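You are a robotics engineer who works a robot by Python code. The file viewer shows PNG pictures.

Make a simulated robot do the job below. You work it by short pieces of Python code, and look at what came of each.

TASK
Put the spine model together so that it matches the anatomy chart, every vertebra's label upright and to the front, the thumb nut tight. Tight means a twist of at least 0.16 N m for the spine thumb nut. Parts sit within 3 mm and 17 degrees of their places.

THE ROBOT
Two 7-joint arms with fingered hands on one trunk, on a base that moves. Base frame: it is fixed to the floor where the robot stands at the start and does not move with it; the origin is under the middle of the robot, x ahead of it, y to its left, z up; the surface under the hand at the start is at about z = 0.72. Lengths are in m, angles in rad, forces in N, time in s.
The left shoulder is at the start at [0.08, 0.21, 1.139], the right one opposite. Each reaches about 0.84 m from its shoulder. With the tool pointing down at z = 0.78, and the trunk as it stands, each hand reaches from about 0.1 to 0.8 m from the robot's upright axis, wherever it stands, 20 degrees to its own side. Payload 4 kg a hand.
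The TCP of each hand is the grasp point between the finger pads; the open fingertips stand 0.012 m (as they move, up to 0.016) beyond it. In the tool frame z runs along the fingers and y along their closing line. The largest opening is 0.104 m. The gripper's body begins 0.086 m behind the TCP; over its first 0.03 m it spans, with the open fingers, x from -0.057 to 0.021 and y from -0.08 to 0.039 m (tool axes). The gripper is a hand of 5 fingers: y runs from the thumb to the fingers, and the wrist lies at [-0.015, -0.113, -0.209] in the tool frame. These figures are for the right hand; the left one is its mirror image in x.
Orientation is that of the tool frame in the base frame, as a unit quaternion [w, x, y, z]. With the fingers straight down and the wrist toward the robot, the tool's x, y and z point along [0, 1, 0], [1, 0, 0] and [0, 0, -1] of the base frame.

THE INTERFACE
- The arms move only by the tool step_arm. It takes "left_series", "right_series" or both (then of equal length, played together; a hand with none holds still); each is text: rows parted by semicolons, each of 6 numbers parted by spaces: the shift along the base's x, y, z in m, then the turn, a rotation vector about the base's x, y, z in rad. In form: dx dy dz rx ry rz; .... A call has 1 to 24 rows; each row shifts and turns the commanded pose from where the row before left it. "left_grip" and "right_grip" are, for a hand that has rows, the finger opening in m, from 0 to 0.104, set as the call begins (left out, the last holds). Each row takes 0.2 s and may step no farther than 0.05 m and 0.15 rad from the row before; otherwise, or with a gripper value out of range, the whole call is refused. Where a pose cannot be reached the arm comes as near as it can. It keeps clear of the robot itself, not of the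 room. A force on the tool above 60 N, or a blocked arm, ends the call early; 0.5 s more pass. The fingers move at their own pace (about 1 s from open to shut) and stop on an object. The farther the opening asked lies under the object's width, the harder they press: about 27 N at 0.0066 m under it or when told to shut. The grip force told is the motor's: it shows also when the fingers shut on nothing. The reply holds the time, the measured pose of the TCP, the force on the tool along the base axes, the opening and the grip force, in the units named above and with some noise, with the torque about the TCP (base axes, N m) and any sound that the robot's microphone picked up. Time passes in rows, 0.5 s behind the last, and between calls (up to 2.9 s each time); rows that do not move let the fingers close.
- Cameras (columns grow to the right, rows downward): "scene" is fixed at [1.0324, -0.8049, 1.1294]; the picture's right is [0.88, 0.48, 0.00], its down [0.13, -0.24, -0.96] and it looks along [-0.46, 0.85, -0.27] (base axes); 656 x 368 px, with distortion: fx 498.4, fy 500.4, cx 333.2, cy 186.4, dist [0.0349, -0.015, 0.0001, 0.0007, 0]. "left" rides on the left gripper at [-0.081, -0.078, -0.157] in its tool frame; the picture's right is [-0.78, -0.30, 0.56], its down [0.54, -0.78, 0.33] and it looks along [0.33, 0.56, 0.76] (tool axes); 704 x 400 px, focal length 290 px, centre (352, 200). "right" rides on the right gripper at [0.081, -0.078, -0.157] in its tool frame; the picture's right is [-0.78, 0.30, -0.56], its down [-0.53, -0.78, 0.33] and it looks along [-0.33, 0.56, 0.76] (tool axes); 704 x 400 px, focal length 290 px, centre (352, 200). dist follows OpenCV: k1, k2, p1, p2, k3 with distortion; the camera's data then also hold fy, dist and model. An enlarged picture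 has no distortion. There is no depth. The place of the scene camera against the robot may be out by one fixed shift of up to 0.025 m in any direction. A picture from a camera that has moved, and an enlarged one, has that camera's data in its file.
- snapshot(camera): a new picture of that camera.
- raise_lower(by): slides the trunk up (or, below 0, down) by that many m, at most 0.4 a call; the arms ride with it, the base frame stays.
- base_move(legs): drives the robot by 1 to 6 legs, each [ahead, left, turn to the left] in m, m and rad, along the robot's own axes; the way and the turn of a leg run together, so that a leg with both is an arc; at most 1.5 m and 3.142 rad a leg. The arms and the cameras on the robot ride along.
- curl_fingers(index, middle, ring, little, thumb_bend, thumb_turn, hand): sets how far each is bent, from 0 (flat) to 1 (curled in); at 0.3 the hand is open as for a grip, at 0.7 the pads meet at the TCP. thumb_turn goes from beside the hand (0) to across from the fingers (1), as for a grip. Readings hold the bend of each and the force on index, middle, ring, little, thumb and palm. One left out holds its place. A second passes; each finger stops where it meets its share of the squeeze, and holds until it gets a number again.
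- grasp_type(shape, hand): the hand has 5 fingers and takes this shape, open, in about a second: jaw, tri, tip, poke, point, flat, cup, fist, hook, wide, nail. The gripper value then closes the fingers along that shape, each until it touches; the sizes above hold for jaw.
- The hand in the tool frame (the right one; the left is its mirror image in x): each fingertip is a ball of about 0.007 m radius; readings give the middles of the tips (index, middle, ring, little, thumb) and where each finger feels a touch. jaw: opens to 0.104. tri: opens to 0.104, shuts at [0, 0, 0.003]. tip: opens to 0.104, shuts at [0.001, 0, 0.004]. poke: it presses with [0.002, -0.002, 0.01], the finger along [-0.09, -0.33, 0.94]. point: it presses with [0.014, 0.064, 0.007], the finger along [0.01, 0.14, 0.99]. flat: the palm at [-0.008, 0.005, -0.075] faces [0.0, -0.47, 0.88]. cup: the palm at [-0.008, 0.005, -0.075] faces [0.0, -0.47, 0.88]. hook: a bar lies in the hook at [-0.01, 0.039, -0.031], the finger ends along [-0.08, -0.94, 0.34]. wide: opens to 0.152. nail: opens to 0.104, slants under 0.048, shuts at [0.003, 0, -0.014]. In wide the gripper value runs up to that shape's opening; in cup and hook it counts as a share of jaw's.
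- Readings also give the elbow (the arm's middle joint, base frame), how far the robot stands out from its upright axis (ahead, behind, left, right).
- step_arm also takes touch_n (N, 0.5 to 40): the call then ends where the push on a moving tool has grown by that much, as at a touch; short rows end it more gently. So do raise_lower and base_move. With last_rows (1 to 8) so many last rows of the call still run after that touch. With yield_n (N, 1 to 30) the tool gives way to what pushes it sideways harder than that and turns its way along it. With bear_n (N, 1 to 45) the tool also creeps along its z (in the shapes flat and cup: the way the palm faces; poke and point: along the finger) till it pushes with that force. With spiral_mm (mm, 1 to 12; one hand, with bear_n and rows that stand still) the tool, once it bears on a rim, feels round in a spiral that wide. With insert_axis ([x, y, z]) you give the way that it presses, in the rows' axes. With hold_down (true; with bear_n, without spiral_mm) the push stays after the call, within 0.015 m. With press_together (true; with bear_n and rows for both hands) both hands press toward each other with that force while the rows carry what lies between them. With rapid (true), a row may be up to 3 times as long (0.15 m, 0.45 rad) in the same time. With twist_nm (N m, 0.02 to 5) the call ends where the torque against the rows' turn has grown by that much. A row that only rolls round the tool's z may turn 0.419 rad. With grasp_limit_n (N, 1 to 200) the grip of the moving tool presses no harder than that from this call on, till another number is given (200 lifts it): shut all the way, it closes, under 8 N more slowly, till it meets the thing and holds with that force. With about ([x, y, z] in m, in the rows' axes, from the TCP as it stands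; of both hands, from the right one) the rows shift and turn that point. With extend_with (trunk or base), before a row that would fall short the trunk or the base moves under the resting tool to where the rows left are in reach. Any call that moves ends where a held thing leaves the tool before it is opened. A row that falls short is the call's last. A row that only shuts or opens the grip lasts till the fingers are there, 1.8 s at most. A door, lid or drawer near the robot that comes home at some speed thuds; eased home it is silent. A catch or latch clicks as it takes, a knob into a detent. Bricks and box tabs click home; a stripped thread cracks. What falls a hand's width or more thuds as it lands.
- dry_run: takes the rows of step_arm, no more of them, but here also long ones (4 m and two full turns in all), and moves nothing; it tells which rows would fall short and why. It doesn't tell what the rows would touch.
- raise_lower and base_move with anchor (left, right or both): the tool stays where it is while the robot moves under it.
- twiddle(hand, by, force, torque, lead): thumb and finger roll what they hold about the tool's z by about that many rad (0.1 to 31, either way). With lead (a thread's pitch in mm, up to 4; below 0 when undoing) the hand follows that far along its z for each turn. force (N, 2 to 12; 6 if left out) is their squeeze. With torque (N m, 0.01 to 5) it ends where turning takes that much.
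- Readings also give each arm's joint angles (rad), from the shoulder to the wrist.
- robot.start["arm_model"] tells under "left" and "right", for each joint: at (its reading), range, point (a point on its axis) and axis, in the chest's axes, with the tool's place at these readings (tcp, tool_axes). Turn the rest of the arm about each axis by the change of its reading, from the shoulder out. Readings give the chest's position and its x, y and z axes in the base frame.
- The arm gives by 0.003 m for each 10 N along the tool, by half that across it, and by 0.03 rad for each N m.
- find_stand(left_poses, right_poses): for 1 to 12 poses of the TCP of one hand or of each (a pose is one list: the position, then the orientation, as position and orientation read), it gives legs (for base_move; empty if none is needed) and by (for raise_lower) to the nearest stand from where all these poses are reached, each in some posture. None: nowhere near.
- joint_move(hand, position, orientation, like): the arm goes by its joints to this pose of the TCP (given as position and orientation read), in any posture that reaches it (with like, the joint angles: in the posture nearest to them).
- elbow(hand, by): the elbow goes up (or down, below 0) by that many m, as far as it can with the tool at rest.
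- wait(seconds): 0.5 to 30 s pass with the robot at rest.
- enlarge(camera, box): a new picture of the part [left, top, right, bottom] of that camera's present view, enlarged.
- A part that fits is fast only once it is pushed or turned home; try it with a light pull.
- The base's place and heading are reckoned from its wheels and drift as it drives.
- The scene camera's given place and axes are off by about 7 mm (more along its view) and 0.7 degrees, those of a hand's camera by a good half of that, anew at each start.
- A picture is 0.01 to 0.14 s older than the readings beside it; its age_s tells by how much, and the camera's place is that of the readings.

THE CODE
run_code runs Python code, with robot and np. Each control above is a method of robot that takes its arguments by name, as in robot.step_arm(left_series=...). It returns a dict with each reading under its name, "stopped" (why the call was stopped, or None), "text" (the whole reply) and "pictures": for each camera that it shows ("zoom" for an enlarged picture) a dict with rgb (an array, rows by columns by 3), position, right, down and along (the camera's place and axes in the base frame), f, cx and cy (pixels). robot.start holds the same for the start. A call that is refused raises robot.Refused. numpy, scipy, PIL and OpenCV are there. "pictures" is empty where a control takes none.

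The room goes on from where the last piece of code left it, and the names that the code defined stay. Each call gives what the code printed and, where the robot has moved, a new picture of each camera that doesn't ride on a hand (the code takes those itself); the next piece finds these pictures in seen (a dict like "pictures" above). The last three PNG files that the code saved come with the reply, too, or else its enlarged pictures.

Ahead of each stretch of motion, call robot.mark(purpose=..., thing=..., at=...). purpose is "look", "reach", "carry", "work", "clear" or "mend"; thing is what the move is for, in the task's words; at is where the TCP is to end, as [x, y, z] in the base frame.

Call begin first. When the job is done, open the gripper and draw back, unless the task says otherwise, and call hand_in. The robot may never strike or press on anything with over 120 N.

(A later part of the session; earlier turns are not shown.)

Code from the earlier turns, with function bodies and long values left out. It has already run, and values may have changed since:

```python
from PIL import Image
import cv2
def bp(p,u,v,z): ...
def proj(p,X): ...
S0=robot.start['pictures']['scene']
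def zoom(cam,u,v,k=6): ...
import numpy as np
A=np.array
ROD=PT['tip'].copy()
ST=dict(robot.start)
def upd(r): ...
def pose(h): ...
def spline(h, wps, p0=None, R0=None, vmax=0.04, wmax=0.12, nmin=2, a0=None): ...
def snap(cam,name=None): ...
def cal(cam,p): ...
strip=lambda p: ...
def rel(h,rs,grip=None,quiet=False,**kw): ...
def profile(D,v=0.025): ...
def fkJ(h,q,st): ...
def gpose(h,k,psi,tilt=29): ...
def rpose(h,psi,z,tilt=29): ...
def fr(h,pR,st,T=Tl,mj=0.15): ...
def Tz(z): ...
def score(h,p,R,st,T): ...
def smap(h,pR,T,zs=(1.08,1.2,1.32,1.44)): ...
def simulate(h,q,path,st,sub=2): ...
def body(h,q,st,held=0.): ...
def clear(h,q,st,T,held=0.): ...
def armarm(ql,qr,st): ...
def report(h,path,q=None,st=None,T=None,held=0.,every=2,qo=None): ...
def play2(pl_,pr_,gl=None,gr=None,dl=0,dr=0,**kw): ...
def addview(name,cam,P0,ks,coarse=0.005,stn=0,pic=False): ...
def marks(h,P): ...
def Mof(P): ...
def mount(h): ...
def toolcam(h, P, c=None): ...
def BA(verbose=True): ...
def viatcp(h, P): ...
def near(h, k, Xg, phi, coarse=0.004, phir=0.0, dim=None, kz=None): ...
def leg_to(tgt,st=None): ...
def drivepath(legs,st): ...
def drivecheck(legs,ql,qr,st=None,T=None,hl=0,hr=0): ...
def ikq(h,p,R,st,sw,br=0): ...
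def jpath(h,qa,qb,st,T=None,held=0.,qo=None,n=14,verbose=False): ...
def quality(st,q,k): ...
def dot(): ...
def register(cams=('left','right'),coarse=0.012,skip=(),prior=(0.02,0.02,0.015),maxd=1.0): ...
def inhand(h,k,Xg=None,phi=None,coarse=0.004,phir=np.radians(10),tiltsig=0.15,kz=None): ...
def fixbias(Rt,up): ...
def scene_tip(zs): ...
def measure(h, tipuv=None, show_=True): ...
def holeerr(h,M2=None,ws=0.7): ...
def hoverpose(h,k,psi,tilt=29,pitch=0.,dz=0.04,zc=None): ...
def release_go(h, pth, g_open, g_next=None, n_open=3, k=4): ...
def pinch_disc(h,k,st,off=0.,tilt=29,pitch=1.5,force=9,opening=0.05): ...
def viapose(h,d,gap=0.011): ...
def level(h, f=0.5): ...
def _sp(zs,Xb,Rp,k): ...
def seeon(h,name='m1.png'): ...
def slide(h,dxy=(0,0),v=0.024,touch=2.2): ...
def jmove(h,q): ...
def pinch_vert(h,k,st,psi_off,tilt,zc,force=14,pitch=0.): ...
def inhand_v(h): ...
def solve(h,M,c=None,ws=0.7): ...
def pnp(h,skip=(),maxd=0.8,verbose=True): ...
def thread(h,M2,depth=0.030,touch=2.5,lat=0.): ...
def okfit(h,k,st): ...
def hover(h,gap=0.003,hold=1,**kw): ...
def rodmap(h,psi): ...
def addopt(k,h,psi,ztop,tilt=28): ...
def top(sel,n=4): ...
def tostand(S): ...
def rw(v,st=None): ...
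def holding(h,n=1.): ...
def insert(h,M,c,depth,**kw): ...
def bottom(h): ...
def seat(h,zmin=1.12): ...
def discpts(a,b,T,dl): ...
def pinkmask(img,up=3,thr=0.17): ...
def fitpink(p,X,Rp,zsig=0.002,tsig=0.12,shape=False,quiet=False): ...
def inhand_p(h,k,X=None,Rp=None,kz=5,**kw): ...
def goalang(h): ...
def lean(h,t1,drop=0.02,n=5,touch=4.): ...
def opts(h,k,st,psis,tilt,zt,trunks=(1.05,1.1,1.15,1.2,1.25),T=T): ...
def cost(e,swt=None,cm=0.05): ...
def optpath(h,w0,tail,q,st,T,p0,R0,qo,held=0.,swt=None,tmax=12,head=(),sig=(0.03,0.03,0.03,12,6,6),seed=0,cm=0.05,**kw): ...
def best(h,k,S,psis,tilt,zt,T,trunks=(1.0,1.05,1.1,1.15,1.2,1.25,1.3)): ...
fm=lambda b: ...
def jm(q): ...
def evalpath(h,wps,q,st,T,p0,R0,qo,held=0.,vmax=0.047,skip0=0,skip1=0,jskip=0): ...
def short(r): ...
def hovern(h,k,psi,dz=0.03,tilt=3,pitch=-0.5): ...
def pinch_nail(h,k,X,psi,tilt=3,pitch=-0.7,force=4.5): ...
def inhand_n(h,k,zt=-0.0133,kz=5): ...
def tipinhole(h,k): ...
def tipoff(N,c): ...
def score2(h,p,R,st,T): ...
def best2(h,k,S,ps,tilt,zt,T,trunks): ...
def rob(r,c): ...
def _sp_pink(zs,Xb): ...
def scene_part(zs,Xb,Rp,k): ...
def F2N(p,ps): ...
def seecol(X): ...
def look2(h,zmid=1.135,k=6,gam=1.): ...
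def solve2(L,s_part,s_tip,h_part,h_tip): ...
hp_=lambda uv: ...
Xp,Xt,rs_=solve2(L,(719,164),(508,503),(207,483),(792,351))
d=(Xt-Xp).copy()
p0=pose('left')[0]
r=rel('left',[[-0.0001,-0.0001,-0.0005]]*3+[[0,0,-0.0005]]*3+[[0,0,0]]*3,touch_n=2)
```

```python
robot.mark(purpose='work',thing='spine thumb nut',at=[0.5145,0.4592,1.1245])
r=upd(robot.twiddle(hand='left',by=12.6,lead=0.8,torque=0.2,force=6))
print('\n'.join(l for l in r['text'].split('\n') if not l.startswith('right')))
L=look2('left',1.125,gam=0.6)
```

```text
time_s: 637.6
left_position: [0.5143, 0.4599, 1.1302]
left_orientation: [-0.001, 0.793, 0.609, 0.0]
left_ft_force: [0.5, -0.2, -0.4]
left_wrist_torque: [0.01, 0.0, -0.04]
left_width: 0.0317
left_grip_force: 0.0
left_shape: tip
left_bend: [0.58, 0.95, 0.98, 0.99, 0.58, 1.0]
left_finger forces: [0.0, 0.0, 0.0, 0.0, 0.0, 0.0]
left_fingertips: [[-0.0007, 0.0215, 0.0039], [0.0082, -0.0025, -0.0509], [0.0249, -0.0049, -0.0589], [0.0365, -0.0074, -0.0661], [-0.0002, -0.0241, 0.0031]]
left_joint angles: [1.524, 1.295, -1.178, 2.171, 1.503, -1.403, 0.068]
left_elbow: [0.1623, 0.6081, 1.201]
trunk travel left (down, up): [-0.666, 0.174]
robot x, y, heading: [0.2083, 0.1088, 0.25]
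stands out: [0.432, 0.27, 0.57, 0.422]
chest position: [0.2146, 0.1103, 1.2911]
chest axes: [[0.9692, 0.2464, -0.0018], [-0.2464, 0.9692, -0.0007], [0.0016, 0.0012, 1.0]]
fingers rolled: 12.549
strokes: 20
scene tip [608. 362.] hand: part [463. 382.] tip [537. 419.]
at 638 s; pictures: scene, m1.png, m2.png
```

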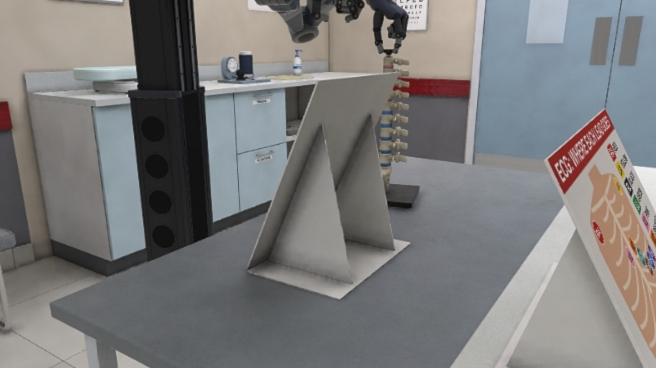

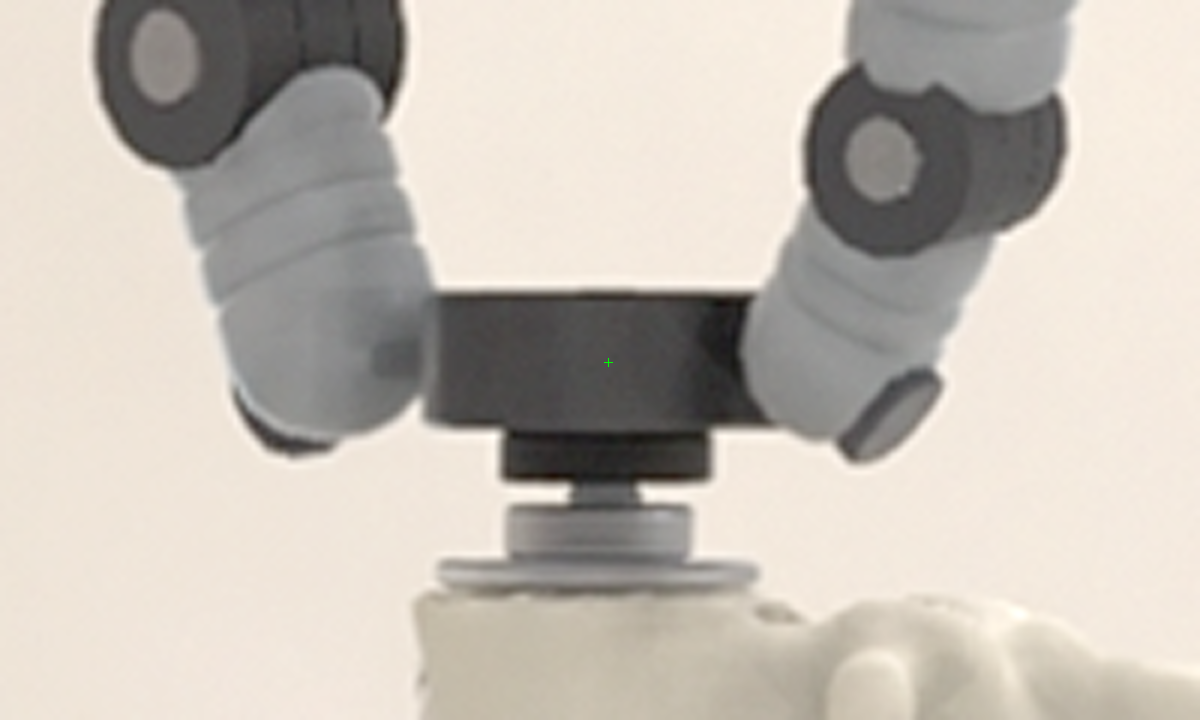

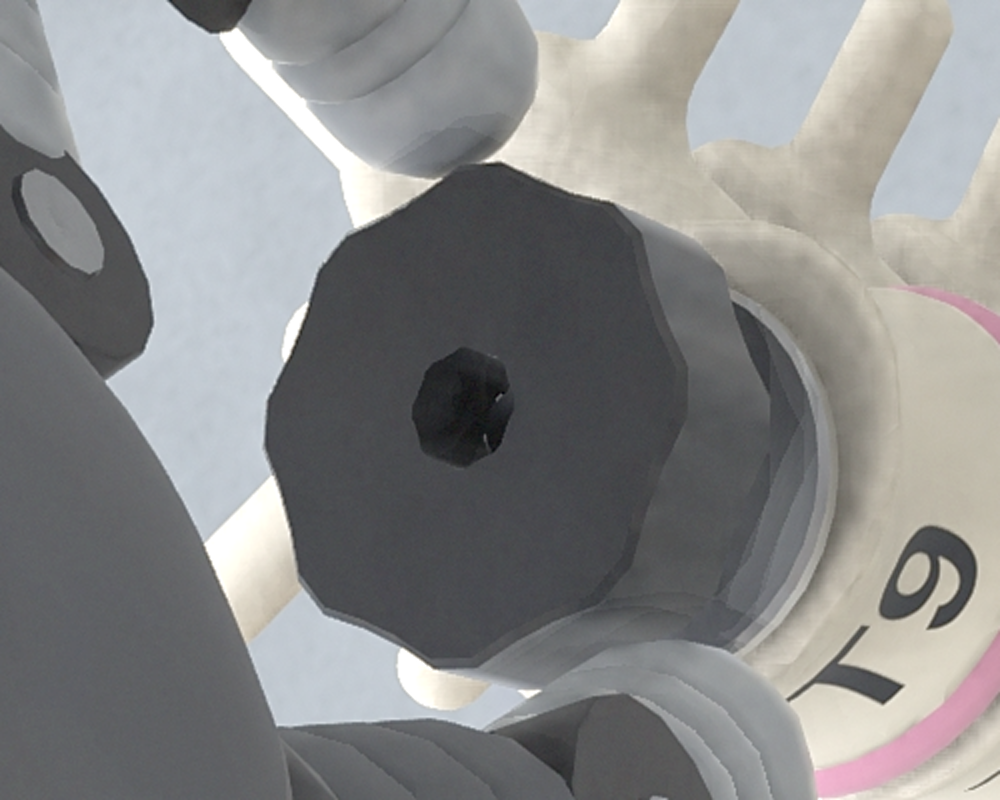

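```python
def basepic():
    u=proj(cal('scene',S0),A([*ROD[:2],0.75]))[0];return zoom('scene',u[0]+8,u[1],6)
B0=basepic()
r=upd(robot.twiddle(hand='left',by=14,lead=1.3,torque=0.22,force=8))
print('\n'.join(l for l in r['text'].split('\n') if not l.startswith('right')))
B1=basepic()
Image.fromarray(np.vstack([B0['rgb'],B1['rgb']])).save('a.png')
L=look2('left',1.125,gam=0.6)
```

```text
time_s: 697.7
left_position: [0.5127, 0.4588, 1.1266]
left_orientation: [0.002, 0.788, 0.615, 0.001]
left_ft_force: [0.0, 0.1, -0.1]
left_wrist_torque: [0.01, 0.02, 0.01]
left_width: 0.0436
left_grip_force: 0.1
left_shape: tip
left_bend: [0.53, 0.93, 0.95, 0.96, 0.53, 1.0]
left_finger forces: [0.1, 0.0, 0.0, 0.0, 0.1, 0.1]
left_fingertips: [[-0.0001, 0.0289, 0.0047], [0.0095, -0.0045, -0.047], [0.0252, -0.0072, -0.0559], [0.037, -0.0081, -0.0616], [-0.0007, -0.0305, 0.0028]]
left_joint angles: [1.527, 1.26, -1.176, 2.187, 1.473, -1.415, 0.08]
left_elbow: [0.1646, 0.6028, 1.1923]
trunk travel left (down, up): [-0.666, 0.174]
robot x, y, heading: [0.2083, 0.1088, 0.25]
stands out: [0.43, 0.27, 0.567, 0.422]
chest position: [0.2145, 0.1103, 1.2911]
chest axes: [[0.9692, 0.2464, -0.0017], [-0.2464, 0.9692, -0.0007], [0.0015, 0.0011, 1.0]]
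fingers rolled: 13.771
strokes: 23
stopped: the twist at the wrist rose to the torque asked for
scene tip [622. 362.] hand: part [495. 392.] tip [505. 409.]
at 698 s; pictures: scene, a.png, m1.png, m2.png
```

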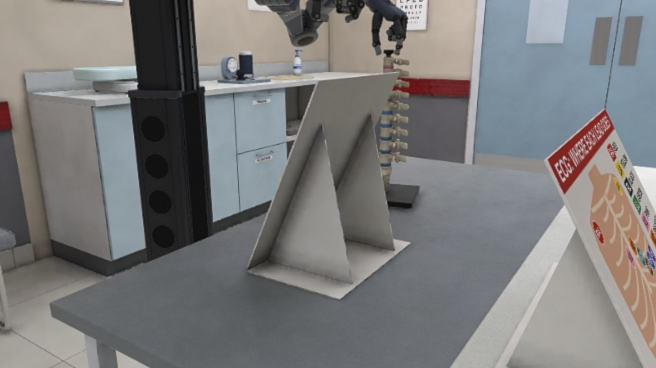

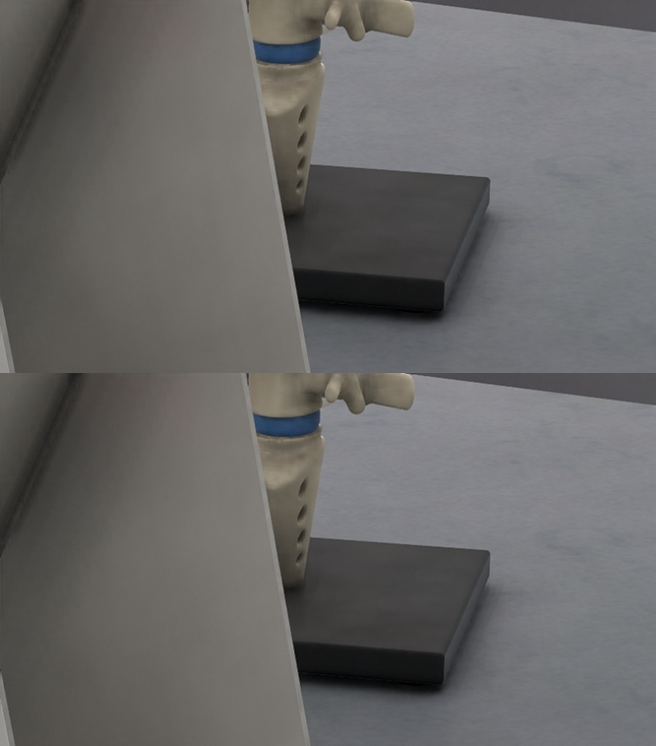

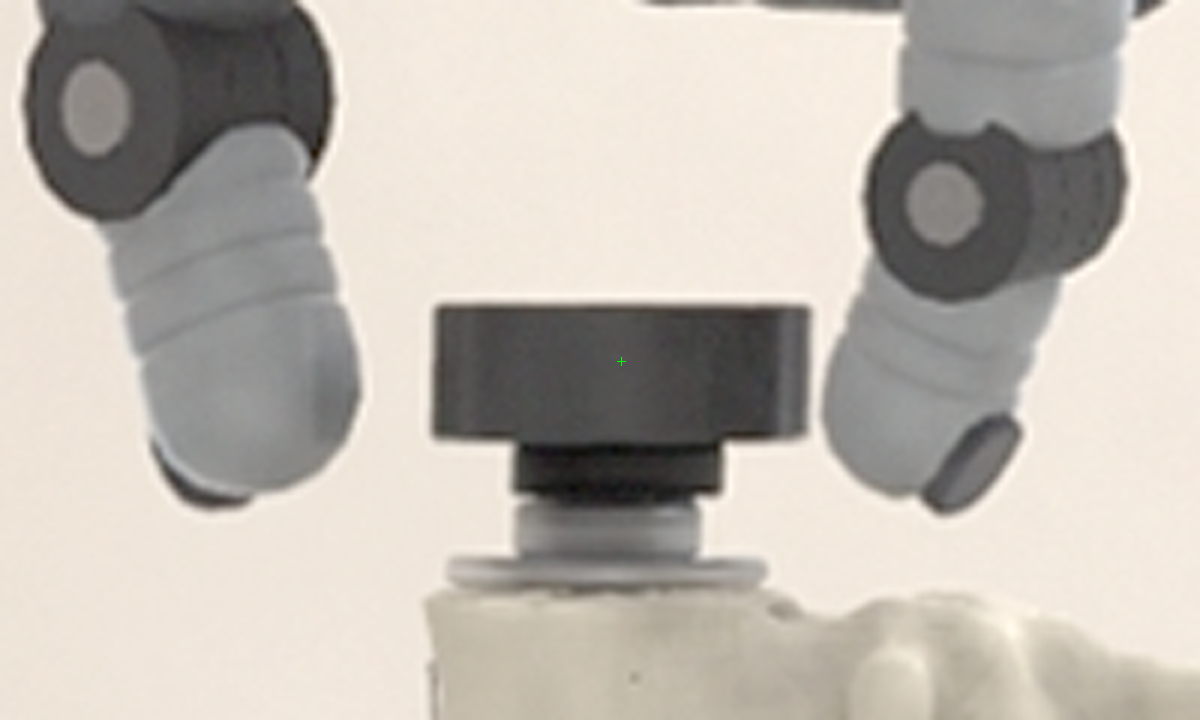

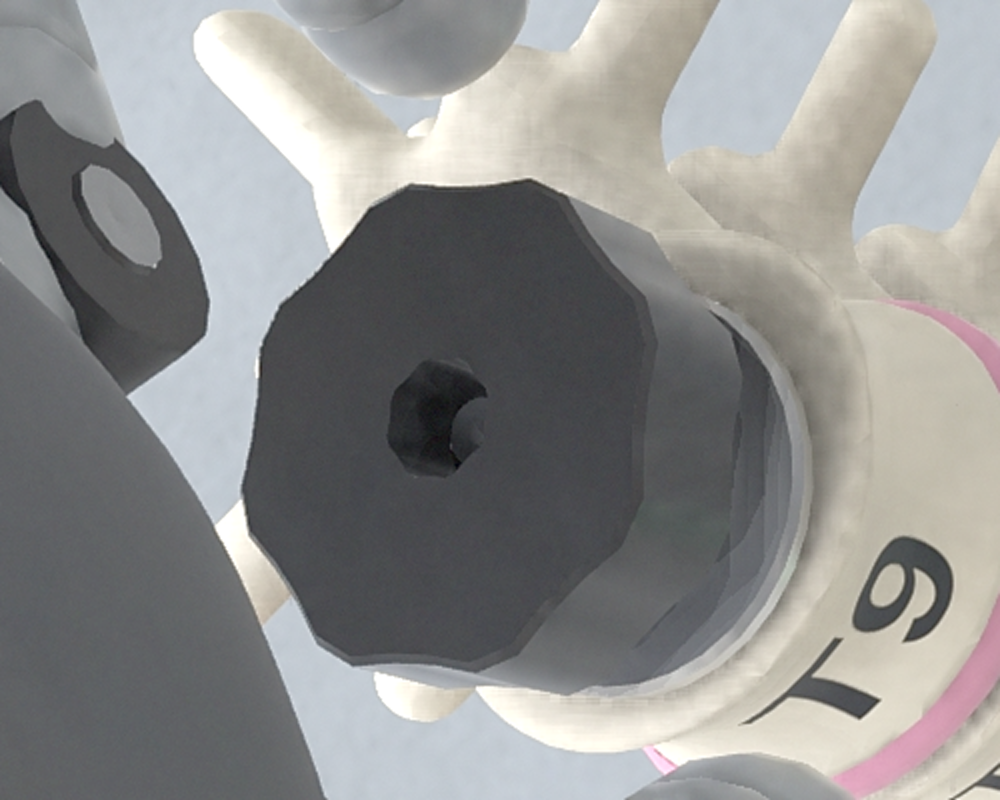

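```python
u=proj(cal('scene',S0),A([*ROD[:2],1.113]))[0]
ims=[zoom('scene',u[0],u[1],6)['rgb'].astype(float) for i in range(8)]
m=np.mean(ims,0)
G=lambda im,g:np.clip((im/255.)**g*255*1.2,0,255).astype(np.uint8)
c=m[150:220,280:380]
Image.fromarray(cv2.resize(G(c,0.6),None,fx=12,fy=12,interpolation=cv2.INTER_LANCZOS4)).save('a.png')
np.set_printoptions(linewidth=220)
print(m[176:194,308:348].mean(2).round(0).astype(int))
a=snap('right');Image.fromarray(a['rgb']).save('b.png')
a=snap('left');Image.fromarray(a['rgb']).save('c.png')
```

```text
[[151 154 100  39  21  18  14  11  10   9   8   7   7   8   8   8   8   8   8   8   8   9   9  10  10  11  11  13  13  14  16  15  17  17  19  21  22  41 102 153]
 [151 154  98  39  22  18  14  13  11   9   9   8   8   8   9   9   9   8   9   8   8   9   9  10  10  11  12  13  14  16  17  16  17  19  19  21  24  43 106 155]
 [151 154  97  37  20  17  12  10   8   6   7   6   6   6   7   6   7   6   6   6   6   6   7   7   8   8  10  11  12  13  15  15  16  18  19  20  23  45 109 157]
 [151 153  95  34  16  14  10   6   6   5   6   5   4   4   4   5   5   4   4   4   4   4   5   6   6   6   7   8  10  10  12  13  14  14  15  15  16  44 111 157]
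 [150 152 111  58  30  18  11   7   7   6   5   4   3   3   2   2   1   2   1   1   2   1   2   3   3   3   4   5   6   7   9  10  11  14  20  28  38  72 130 156]
 [149 152 145 115  73  37  27  22  18  16  13  10   9   9  11  12  14  15  15  16  17  15  15  15  15  14   8  10  13  15  16  17  25  54  83  97 107 128 152 153]
 [148 151 154 127  78  46  41  33  26  23  20  15  12  14  17  19  22  23  25  27  27  25  25  24  24  21  17  20  26  27  25  21  29  80 148 166 160 158 154 151]
 [148 152 143  94  58  54  51  44  36  32  28  25  25  26  27  28  27  26  28  28  28  28  28  27  29  31  39  49  58  62  56  47  44  60 122 163 158 154 152 151]
 [148 151 139  87  63  63  57  51  44  39  36  36  37  39  39  40  40  40  39  40  40  39  39  39  41  44  50  57  63  68  67  65  65  67 112 156 154 153 153 152]
 [148 153 140  92  69  67  61  54  48  42  38  37  38  38  39  39  39  39  40  40  39  39  39  39  38  39  42  47  50  54  58  63  66  72 117 157 155 153 153 152]
 [149 152 141  96  76  75  69  63  58  53  49  47  46  44  44  44  44  44  44  44  43  43  42  43  44  45  49  58  64  68  71  74  76  78 119 157 154 152 152 152]
 [148 151 143  99  78  75  70  65  59  55  52  51  49  48  47  48  47  47  46  45  45  45  46  47  49  52  57  63  66  70  72  76  77  80 122 158 154 151 152 151]
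 [148 151 142  99  78  74  69  63  57  53  49  47  46  45  44  44  44  44  43  42  42  41  42  43  45  48  54  59  63  68  70  73  75  80 124 160 153 151 151 150]
 [151 154 143  95  74  72  67  60  55  50  46  44  43  43  43  42  42  42  41  40  40  39  40  40  42  45  50  56  60  64  67  70  73  80 126 161 156 154 154 154]
 [145 147 138  93  60  55  53  49  46  46  44  44  42  42  41  41  41  41  41  41  42  42  43  43  44  46  48  51  54  57  60  64  67  84 131 158 154 150 144 145]
 [ 98  98 100  85  58  46  47  45  45  46  46  46  46  45  43  42  42  43  42  42  42  42  42  42  44  45  46  48  50  51  53  55  54  68 101 114 113 106  95  99]
 [ 62  61  62  63  60  56  57  56  55  54  53  51  51  49  48  47  47  46  46  46  44  43  43  43  44  46  48  51  54  55  57  58  55  54  62  68  70  69  65  72]
 [ 79  74  69  66  67  68  68  68  68  68  67  65  65  64  63  62  63  63  63  63  63  65  66  66  68  70  72  75  76  78  80  82  84  86  87  86  88  90  90  90]]
at 698 s; pictures: a.png, b.png, c.png
```

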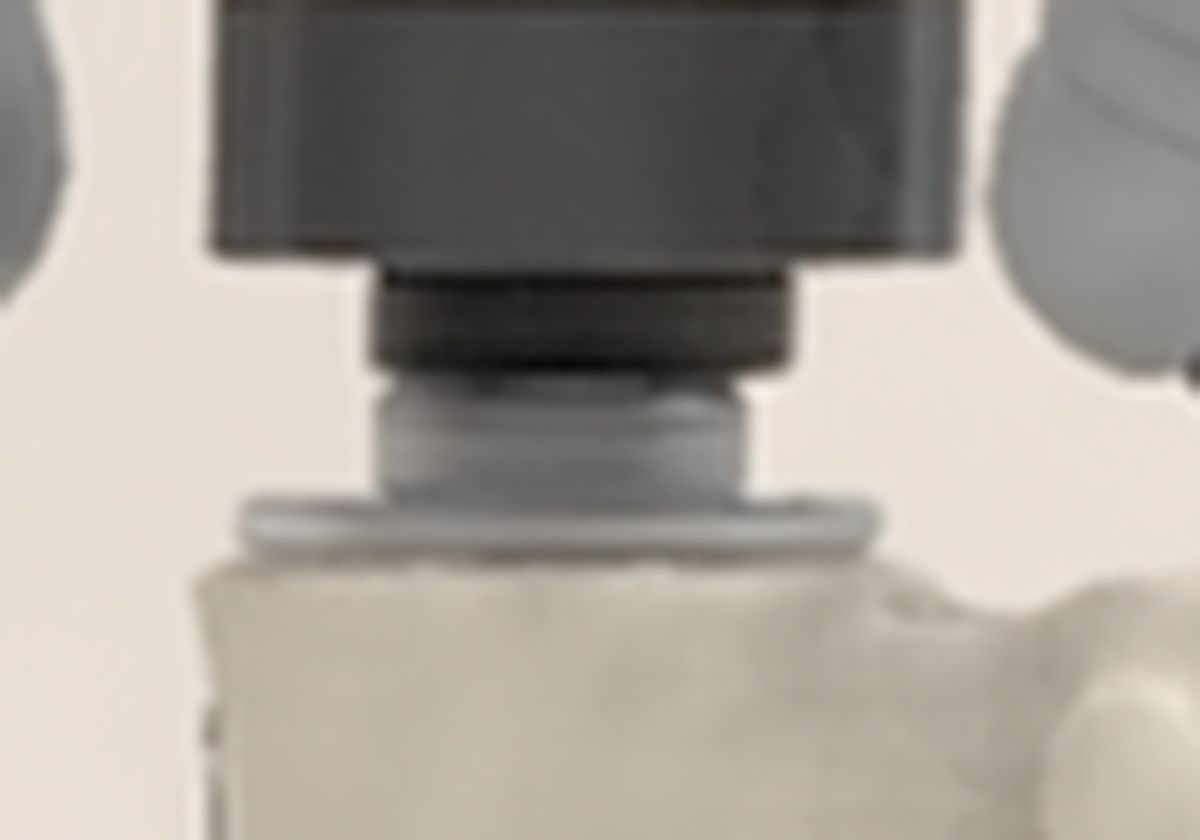

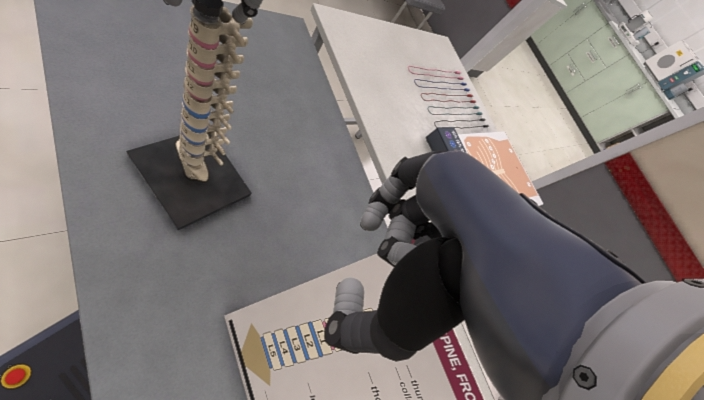

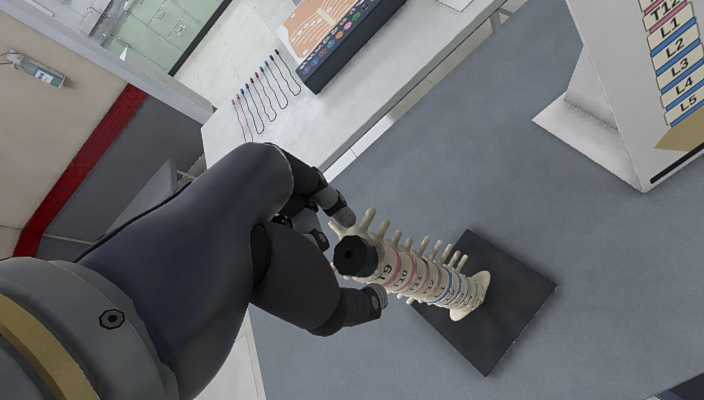

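```python
q=L['q'];p,R=L['p'],L['R']
for tz in (-0.001,-0.002,-0.003):
    X=bp(q,*(A((440,418))/2.+[102,0]),(p+R@A([0,0,tz]))[2]);print(tz,(R.T@(X-p)*1e3).round(1))
V=[(528,180),(645,310),(635,515),(490,660),(345,660),(243,490),(272,305),(395,190)]
for v in V:
    X=bp(q,*(A(v)/2.+[102,0]),(p+R@A([0,0,-0.002]))[2]);X0=bp(q,*(A((440,418))/2.+[102,0]),(p+R@A([0,0,-0.002]))[2]);d=R.T@(X-X0)
    print(v,(d*1e3).round(1),np.linalg.norm(d).round(4),np.degrees(np.arctan2(d[1],d[0])).round(0))
print(ST.keys())
```

```text
-0.001 [ 5.1  0.2 -1. ]
-0.002 [ 4.6 -0.3 -2. ]
-0.003 [ 4.  -0.8 -3. ]
(528, 180) [-10.    9.6   0.1] 0.0138 136.0
(645, 310) [-13.8  -0.9   0. ] 0.0138 -176.0
(635, 515) [ -9.1 -10.7  -0. ] 0.014 -130.0
(490, 660) [  1.8 -13.6  -0.1] 0.0137 -83.0
(345, 660) [10.2 -9.4 -0.1] 0.0139 -43.0
(243, 490) [13.4  2.6 -0. ] 0.0136 11.0
(272, 305) [ 8.  11.7  0. ] 0.0142 56.0
(395, 190) [-1.9 13.7  0.1] 0.0138 98.0
dict_keys(['stopped', 'text', 'time_s', 'left_position', 'left_orientation', 'left_ft_force', 'left_wrist_torque', 'left_width', 'left_grip_force', 'left_shape', 'left_bend', 'left_finger forces', 'left_fingertips', 'left_joint angles', 'left_elbow', 'right_position', 'right_orientation', 'right_ft_force', 'right_wrist_torque', 'right_width', 'right_grip_force', 'right_shape', 'right_bend', 'right_finger forces', 'right_fingertips', 'right_joint angles', 'right_elbow', 'trunk travel left (down, up)', 'robot x, y, heading', 'stands out', 'chest position', 'chest axes', 'pictures', 'arm_model', "left joints allow a turn about the tool's z of", 'left_touch', 'stopped in row 7 (left hand)', 'left_mean force', 'right_mean force', 'stopped in row 6 (left hand)', "right joints allow a turn about the tool's z of", 'right_touch', 'stopped in row 9 (right hand)', 'stopped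 in row 3 (right hand)', 'stopped in row 6 (right hand)', 'stopped in row 2 (right hand)', 'stopped in row 4 (right hand)', 'stopped in row 5 (right hand)', 'stopped in row 5 (left hand)', 'stopped in row 4 (left hand)', 'stopped in row 16 (right hand)', 'left hand out of reach, approached as far as the arm can', 'stopped in row 3 (left hand)', 'stopped in row 8 (left hand)', 'stopped in row 9 (left hand)', 'stopped in row 13 (left hand)', 'stopped in row 12 (right hand)', 'fingers rolled', 'strokes'])
at 698 s; pictures: none, as the robot has not moved
```

```python
def tq(n=12):
    T=[];F=[]
    for i in range(n):
        r=robot.snapshot(camera='left')
        if 'left_wrist_torque' in r: T.append(r['left_wrist_torque']);F.append(r['left_ft_force'])
    if not T: print(r['text']);return None
    T=A(T);print('t',r.get('time_s'),'torque mean',T.mean(0).round(3),'sd',T.std(0).round(3),'F',A(F).mean(0).round(2),T[:,2]);return T.mean(0)
T0=tq()
```

```text
taken
at 698 s; pictures: none, as the robot has not moved
```

```python
robot.mark(purpose='work',thing='spine thumb nut',at=[0.5135,0.463,1.1266])
p,R=pose('left');d=R@A([0.004,-0.0004,0])
r=rel('left',[d*.5,d*.5,[0,0,0]],grip=0.036);print(ST['left_wrist_torque'])
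L=look2('left',1.125,gam=0.6)
```

```text
left t 698.8 p [0.514  0.4622 1.1272] ang [-14.2   0.1  -0.3] F [0.6, 0.3, -0.7] w 0.034 gf 0.1 sw 64 q [1.534, 1.278, -1.18, 2.173, 1.489, -1.403, 0.066] zc 1.2907 stop None
[0.01, -0.04, 0.0]
scene tip [606. 362.] hand: part [465. 403.] tip [535. 397.]
at 699 s; pictures: scene, m1.png, m2.png
```

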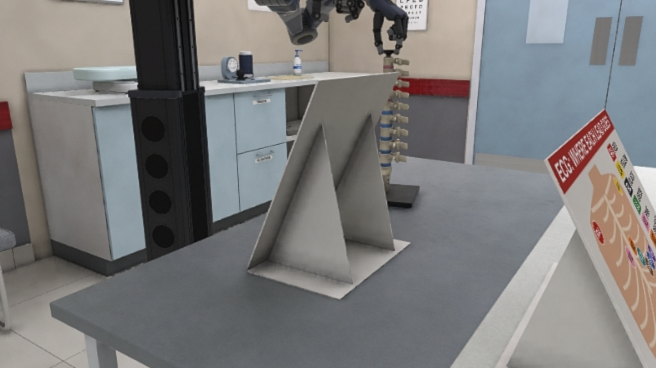

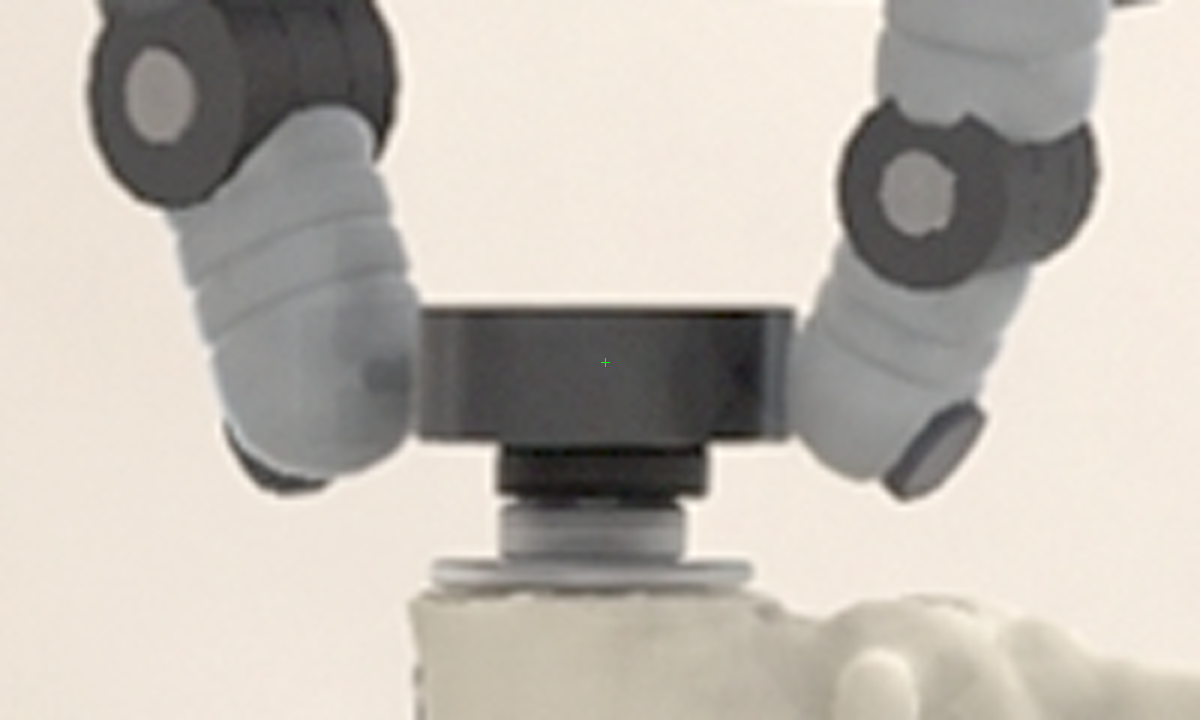

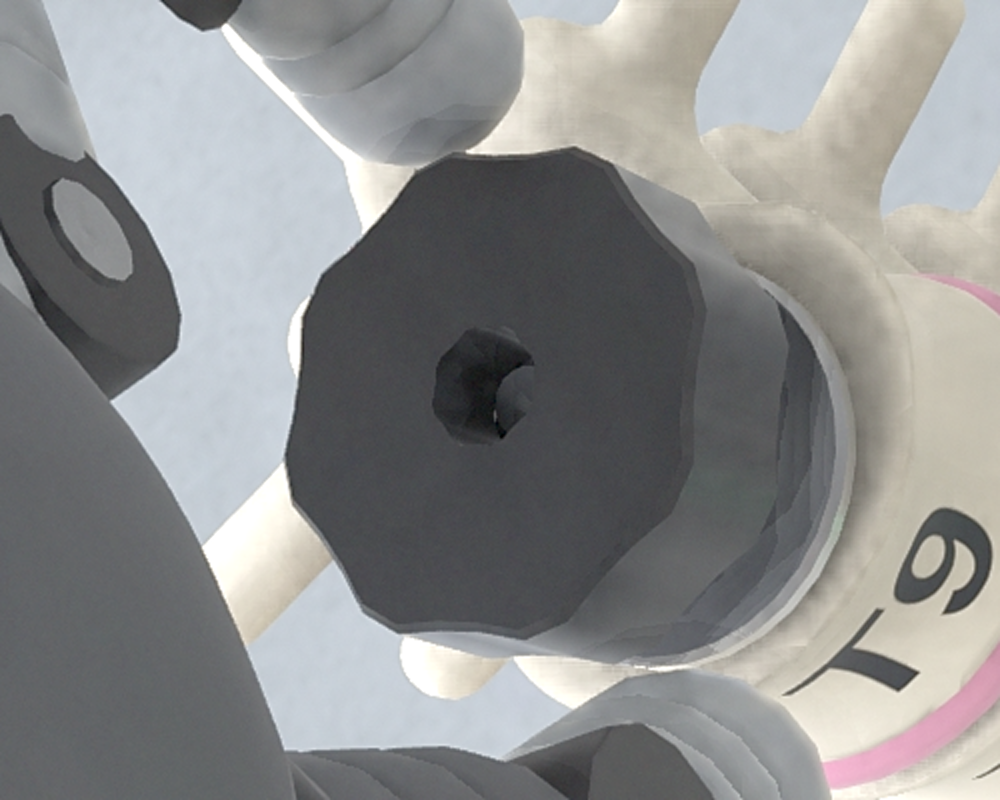

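```python
Image.open('m2.png').save('a.png')
r=rel('left',[[0,0,0]]*2,grip=0.0,grasp_limit_n=27);print('gripped',ST['left_wrist_torque'],ST['left_finger forces'],ST['left_touch'],ST['left_fingertips'])
t0=ST['left_wrist_torque'][2]
lim=float(np.clip(0.19-t0,0.05,0.26))
r=rel('left',[[0,0,0,0,0,-0.012]]*24,twist_nm=lim);print('turned',lim,ST['left_wrist_torque'],ST['left_finger forces'],ST['left_touch'],ST['left_fingertips'])
print([l for l in r['text'].split('\n') if 'stop' in l or 'sound' in l or 'heard' in l])
L=look2('left',1.125,gam=0.6)
```

```text
left t 700.3 p [0.5149 0.4628 1.1257] ang [-14.    0.1  -0.3] F [-0.4, 0.9, 0.0] w 0.0168 gf 27.2 sw 64 q [1.534, 1.276, -1.183, 2.175, 1.484, -1.401, 0.07] zc 1.2907 stop None
gripped [0.02, 0.03, 0.08] [27.0, 0.1, 0.0, 0.0, 27.3, 0.0] [[-0.0009, 0.013, 0.0043], None, None, None, [-0.001, -0.0138, 0.0034]] [[0.0007, 0.0171, 0.004], [0.0078, -0.0031, -0.054], [0.0249, -0.0077, -0.0624], [0.0362, -0.0079, -0.0678], [-0.0011, -0.0182, 0.0033]]
left t 703.1 p [0.5147 0.4631 1.1257] ang [-18.8  -0.   -0.2] F [1.6, 0.6, 0.0] w 0.0168 gf 27.5 sw 64 q [1.527, 1.267, -1.175, 2.142, 1.536, -1.414, -0.037] zc 1.2907 stop stopped in row 8 (left hand): the torque grew by the amount asked; the commanded pose is now the measured one
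turned 0.11 [-0.01, -0.01, 0.24] [29.8, 0.0, 0.1, 0.0, 28.7, 0.0] [[-0.001, 0.0139, 0.004], None, None, None, [-0.0007, -0.0135, 0.0029]] [[0.0007, 0.0171, 0.004], [0.0083, -0.0014, -0.0596], [0.0248, -0.006, -0.0646], [0.0373, -0.0073, -0.0704], [-0.0023, -0.0173, 0.0024]]
['stopped in row 8 (left hand): the torque grew by the amount asked; the commanded pose is now the measured one']
scene tip [598. 362.] hand: part [464. 407.] tip [536. 393.]
at 703 s; pictures: scene, a.png, m1.png, m2.png
```

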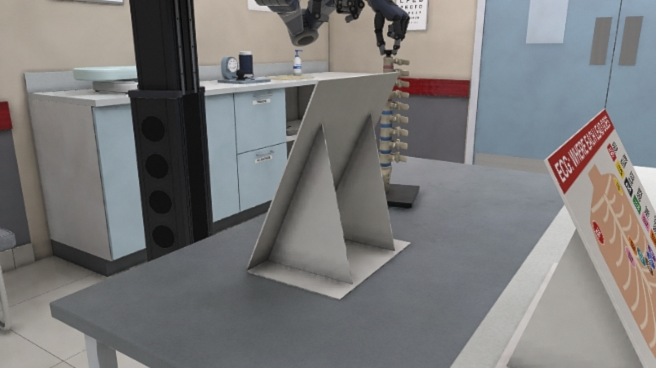

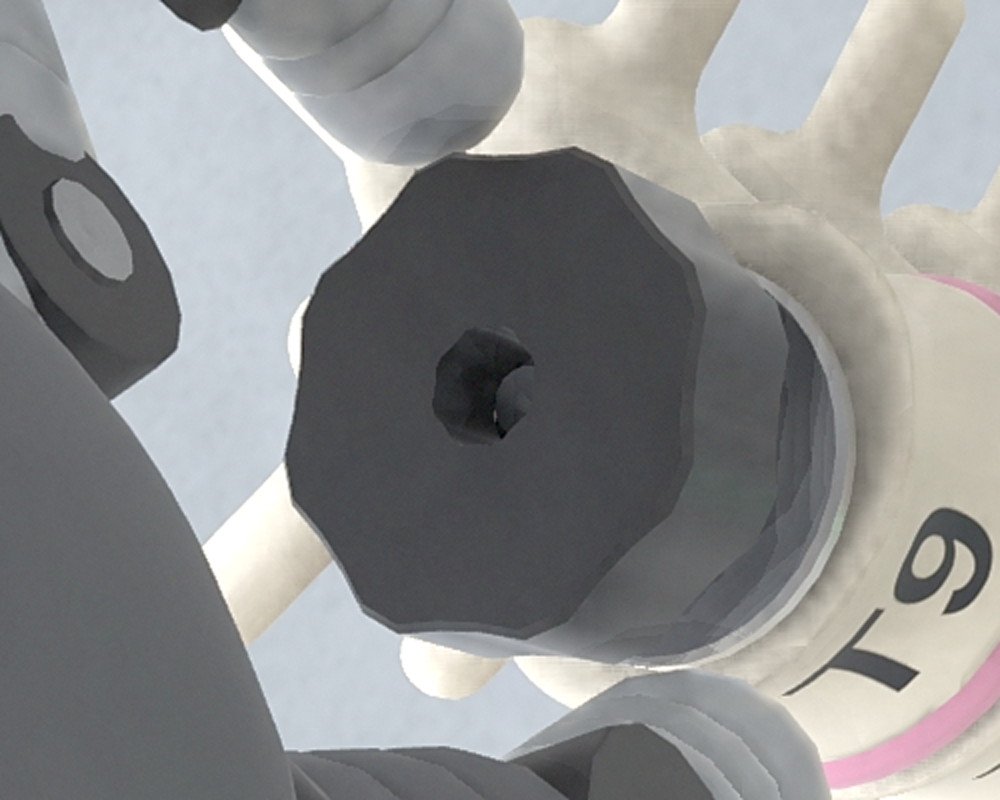

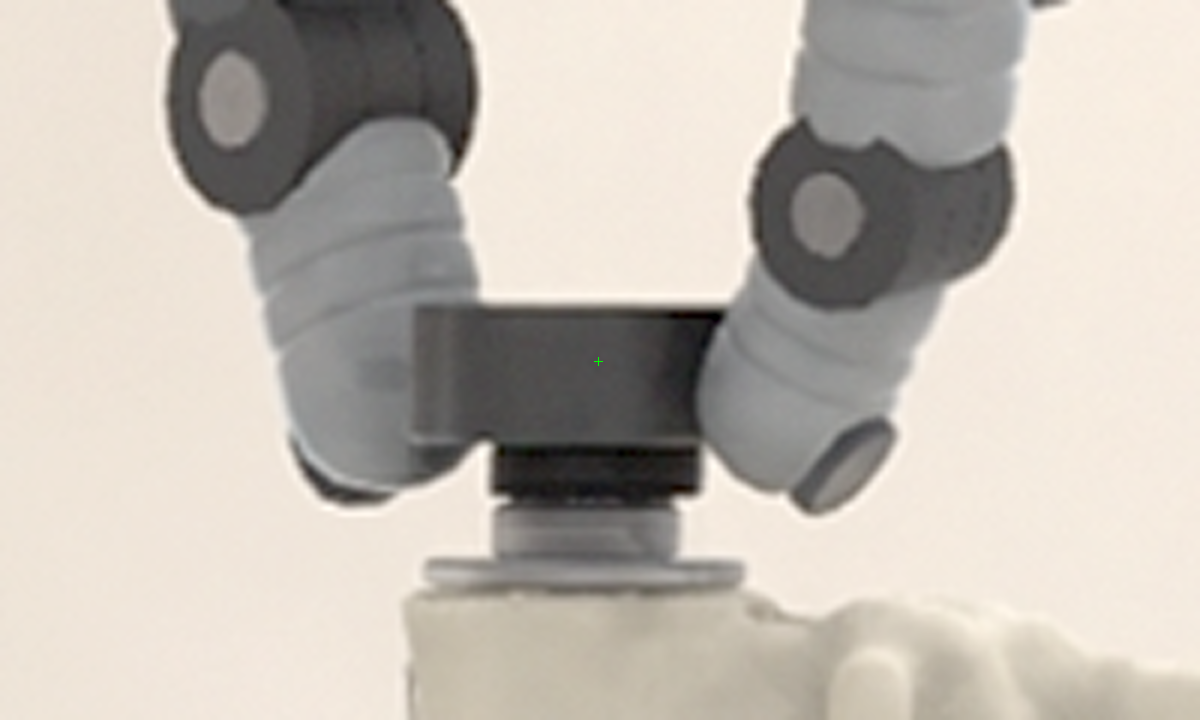

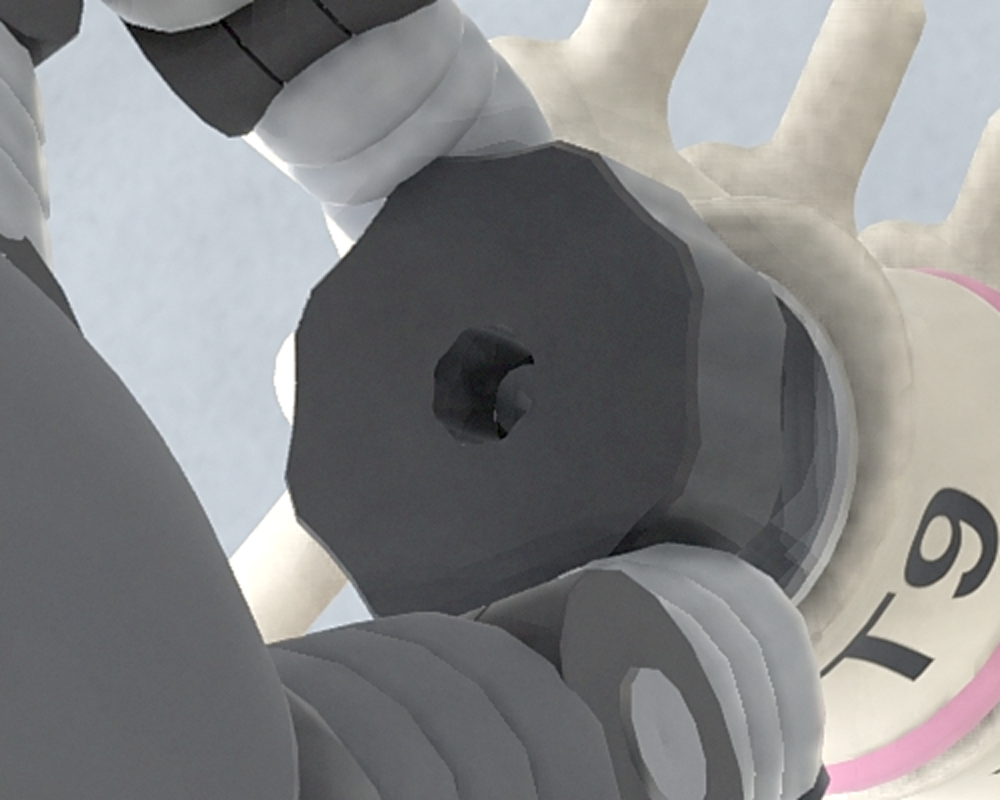

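```python
p,R=pose('left')
pl=spline('left',[(p+[0,0.003,0.04],(-19,0,0)),(A([0.50,0.56,1.19]),(-22,0,0)),(A([0.47,0.68,1.19]),(-25,0,0))])
Q=report('left',pl,every=1)
```

```text
0 [0.515 0.463 1.142] [-19.  -0.  -0.] sw   64 clr [0.204 0.06  0.287 0.016] jm 0.39 (1) err 0.000 aa 0.12
 1 [0.515 0.468 1.169] [-19.  -0.  -0.] sw   64 clr [0.227 0.088 0.298 0.038] jm 0.41 (1) err 0.000 aa 0.12
 2 [0.51  0.5   1.183] [-20.  -0.  -0.] sw   62 clr [0.246 0.099 0.331 0.056] jm 0.38 (1) err 0.000 aa 0.12
 3 [0.505 0.534 1.188] [-21.  -0.  -0.] sw   59 clr [0.263 0.111 0.365 0.073] jm 0.36 (1) err 0.000 aa 0.12
 4 [0.498 0.569 1.19 ] [-22.  -0.  -0.] sw   57 clr [0.271 0.127 0.399 0.089] jm 0.34 (1) err 0.000 aa 0.12
 5 [0.491 0.603 1.19 ] [-23.  -0.  -0.] sw   56 clr [0.272 0.144 0.433 0.105] jm 0.33 (1) err 0.000 aa 0.12
 6 [0.482 0.638 1.19 ] [-24.  -0.  -0.] sw   56 clr [0.272 0.16  0.466 0.128] jm 0.32 (6) err 0.000 aa 0.12
 7 [0.474 0.665 1.19 ] [-25.  -0.  -0.] sw   56 clr [0.273 0.177 0.493 0.15 ] jm 0.30 (6) err 0.000 aa 0.12
 8 [0.47 0.68 1.19] [-25.  -0.  -0.] sw   57 clr [0.274 0.187 0.508 0.163] jm 0.29 (6) err 0.000 aa 0.12
rows 9 min clr arm,hand,fing-chart,fing-rod [0.204 0.06  0.287 0.016] jm 0.29 aa 0.12 end sw 57 [ 1.55  1.43 -0.96  1.35  1.8  -1.72 -0.82]
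at 703 s; pictures: none, as the robot has not moved
```

```python
robot.mark(purpose='clear',thing='spine thumb nut',at=[0.47,0.68,1.19])
r=release_go('left',pl,0.055,n_open=3);print(short(r))
u=proj(cal('scene',S0),A([*ROD[:2],0.94]))[0];zs=zoom('scene',u[0],u[1],2)
u2=proj(cal('scene',S0),A([*ROD[:2],1.10]))[0];z2=zoom('scene',u2[0],u2[1],6)
Image.fromarray(np.vstack([cv2.resize(zs['rgb'],(984,552),interpolation=cv2.INTER_CUBIC),cv2.resize(z2['rgb'],(984,552),interpolation=cv2.INTER_CUBIC)])).save('a.png')
for h,fn in (('right','b.png'),('left','c.png')):
    a=snap(h);q=viatcp(h,a);v=proj(q,A([0.514,0.461,0.98]))[0];print(h,v)
    z=zoom(h,np.clip(v[0],0,704),np.clip(v[1],0,400),2);Image.fromarray(cv2.resize(z['rgb'],None,fx=2,fy=2,interpolation=cv2.INTER_CUBIC)).save(fn)
```

```text
left t 707.6 p [0.4682 0.6783 1.1907] ang [-25.2   0.1   0.2] F [0.5, 0.5, -0.5] w 0.0556 gf 0.1 sw 56 q [1.555, 1.421, -0.944, 1.358, 1.794, -1.738, -0.826] zc 1.2932 stop None
False
right [197.9013  97.1414]
left [521.323  124.8331]
at 708 s; pictures: scene, a.png, b.png, c.png
```

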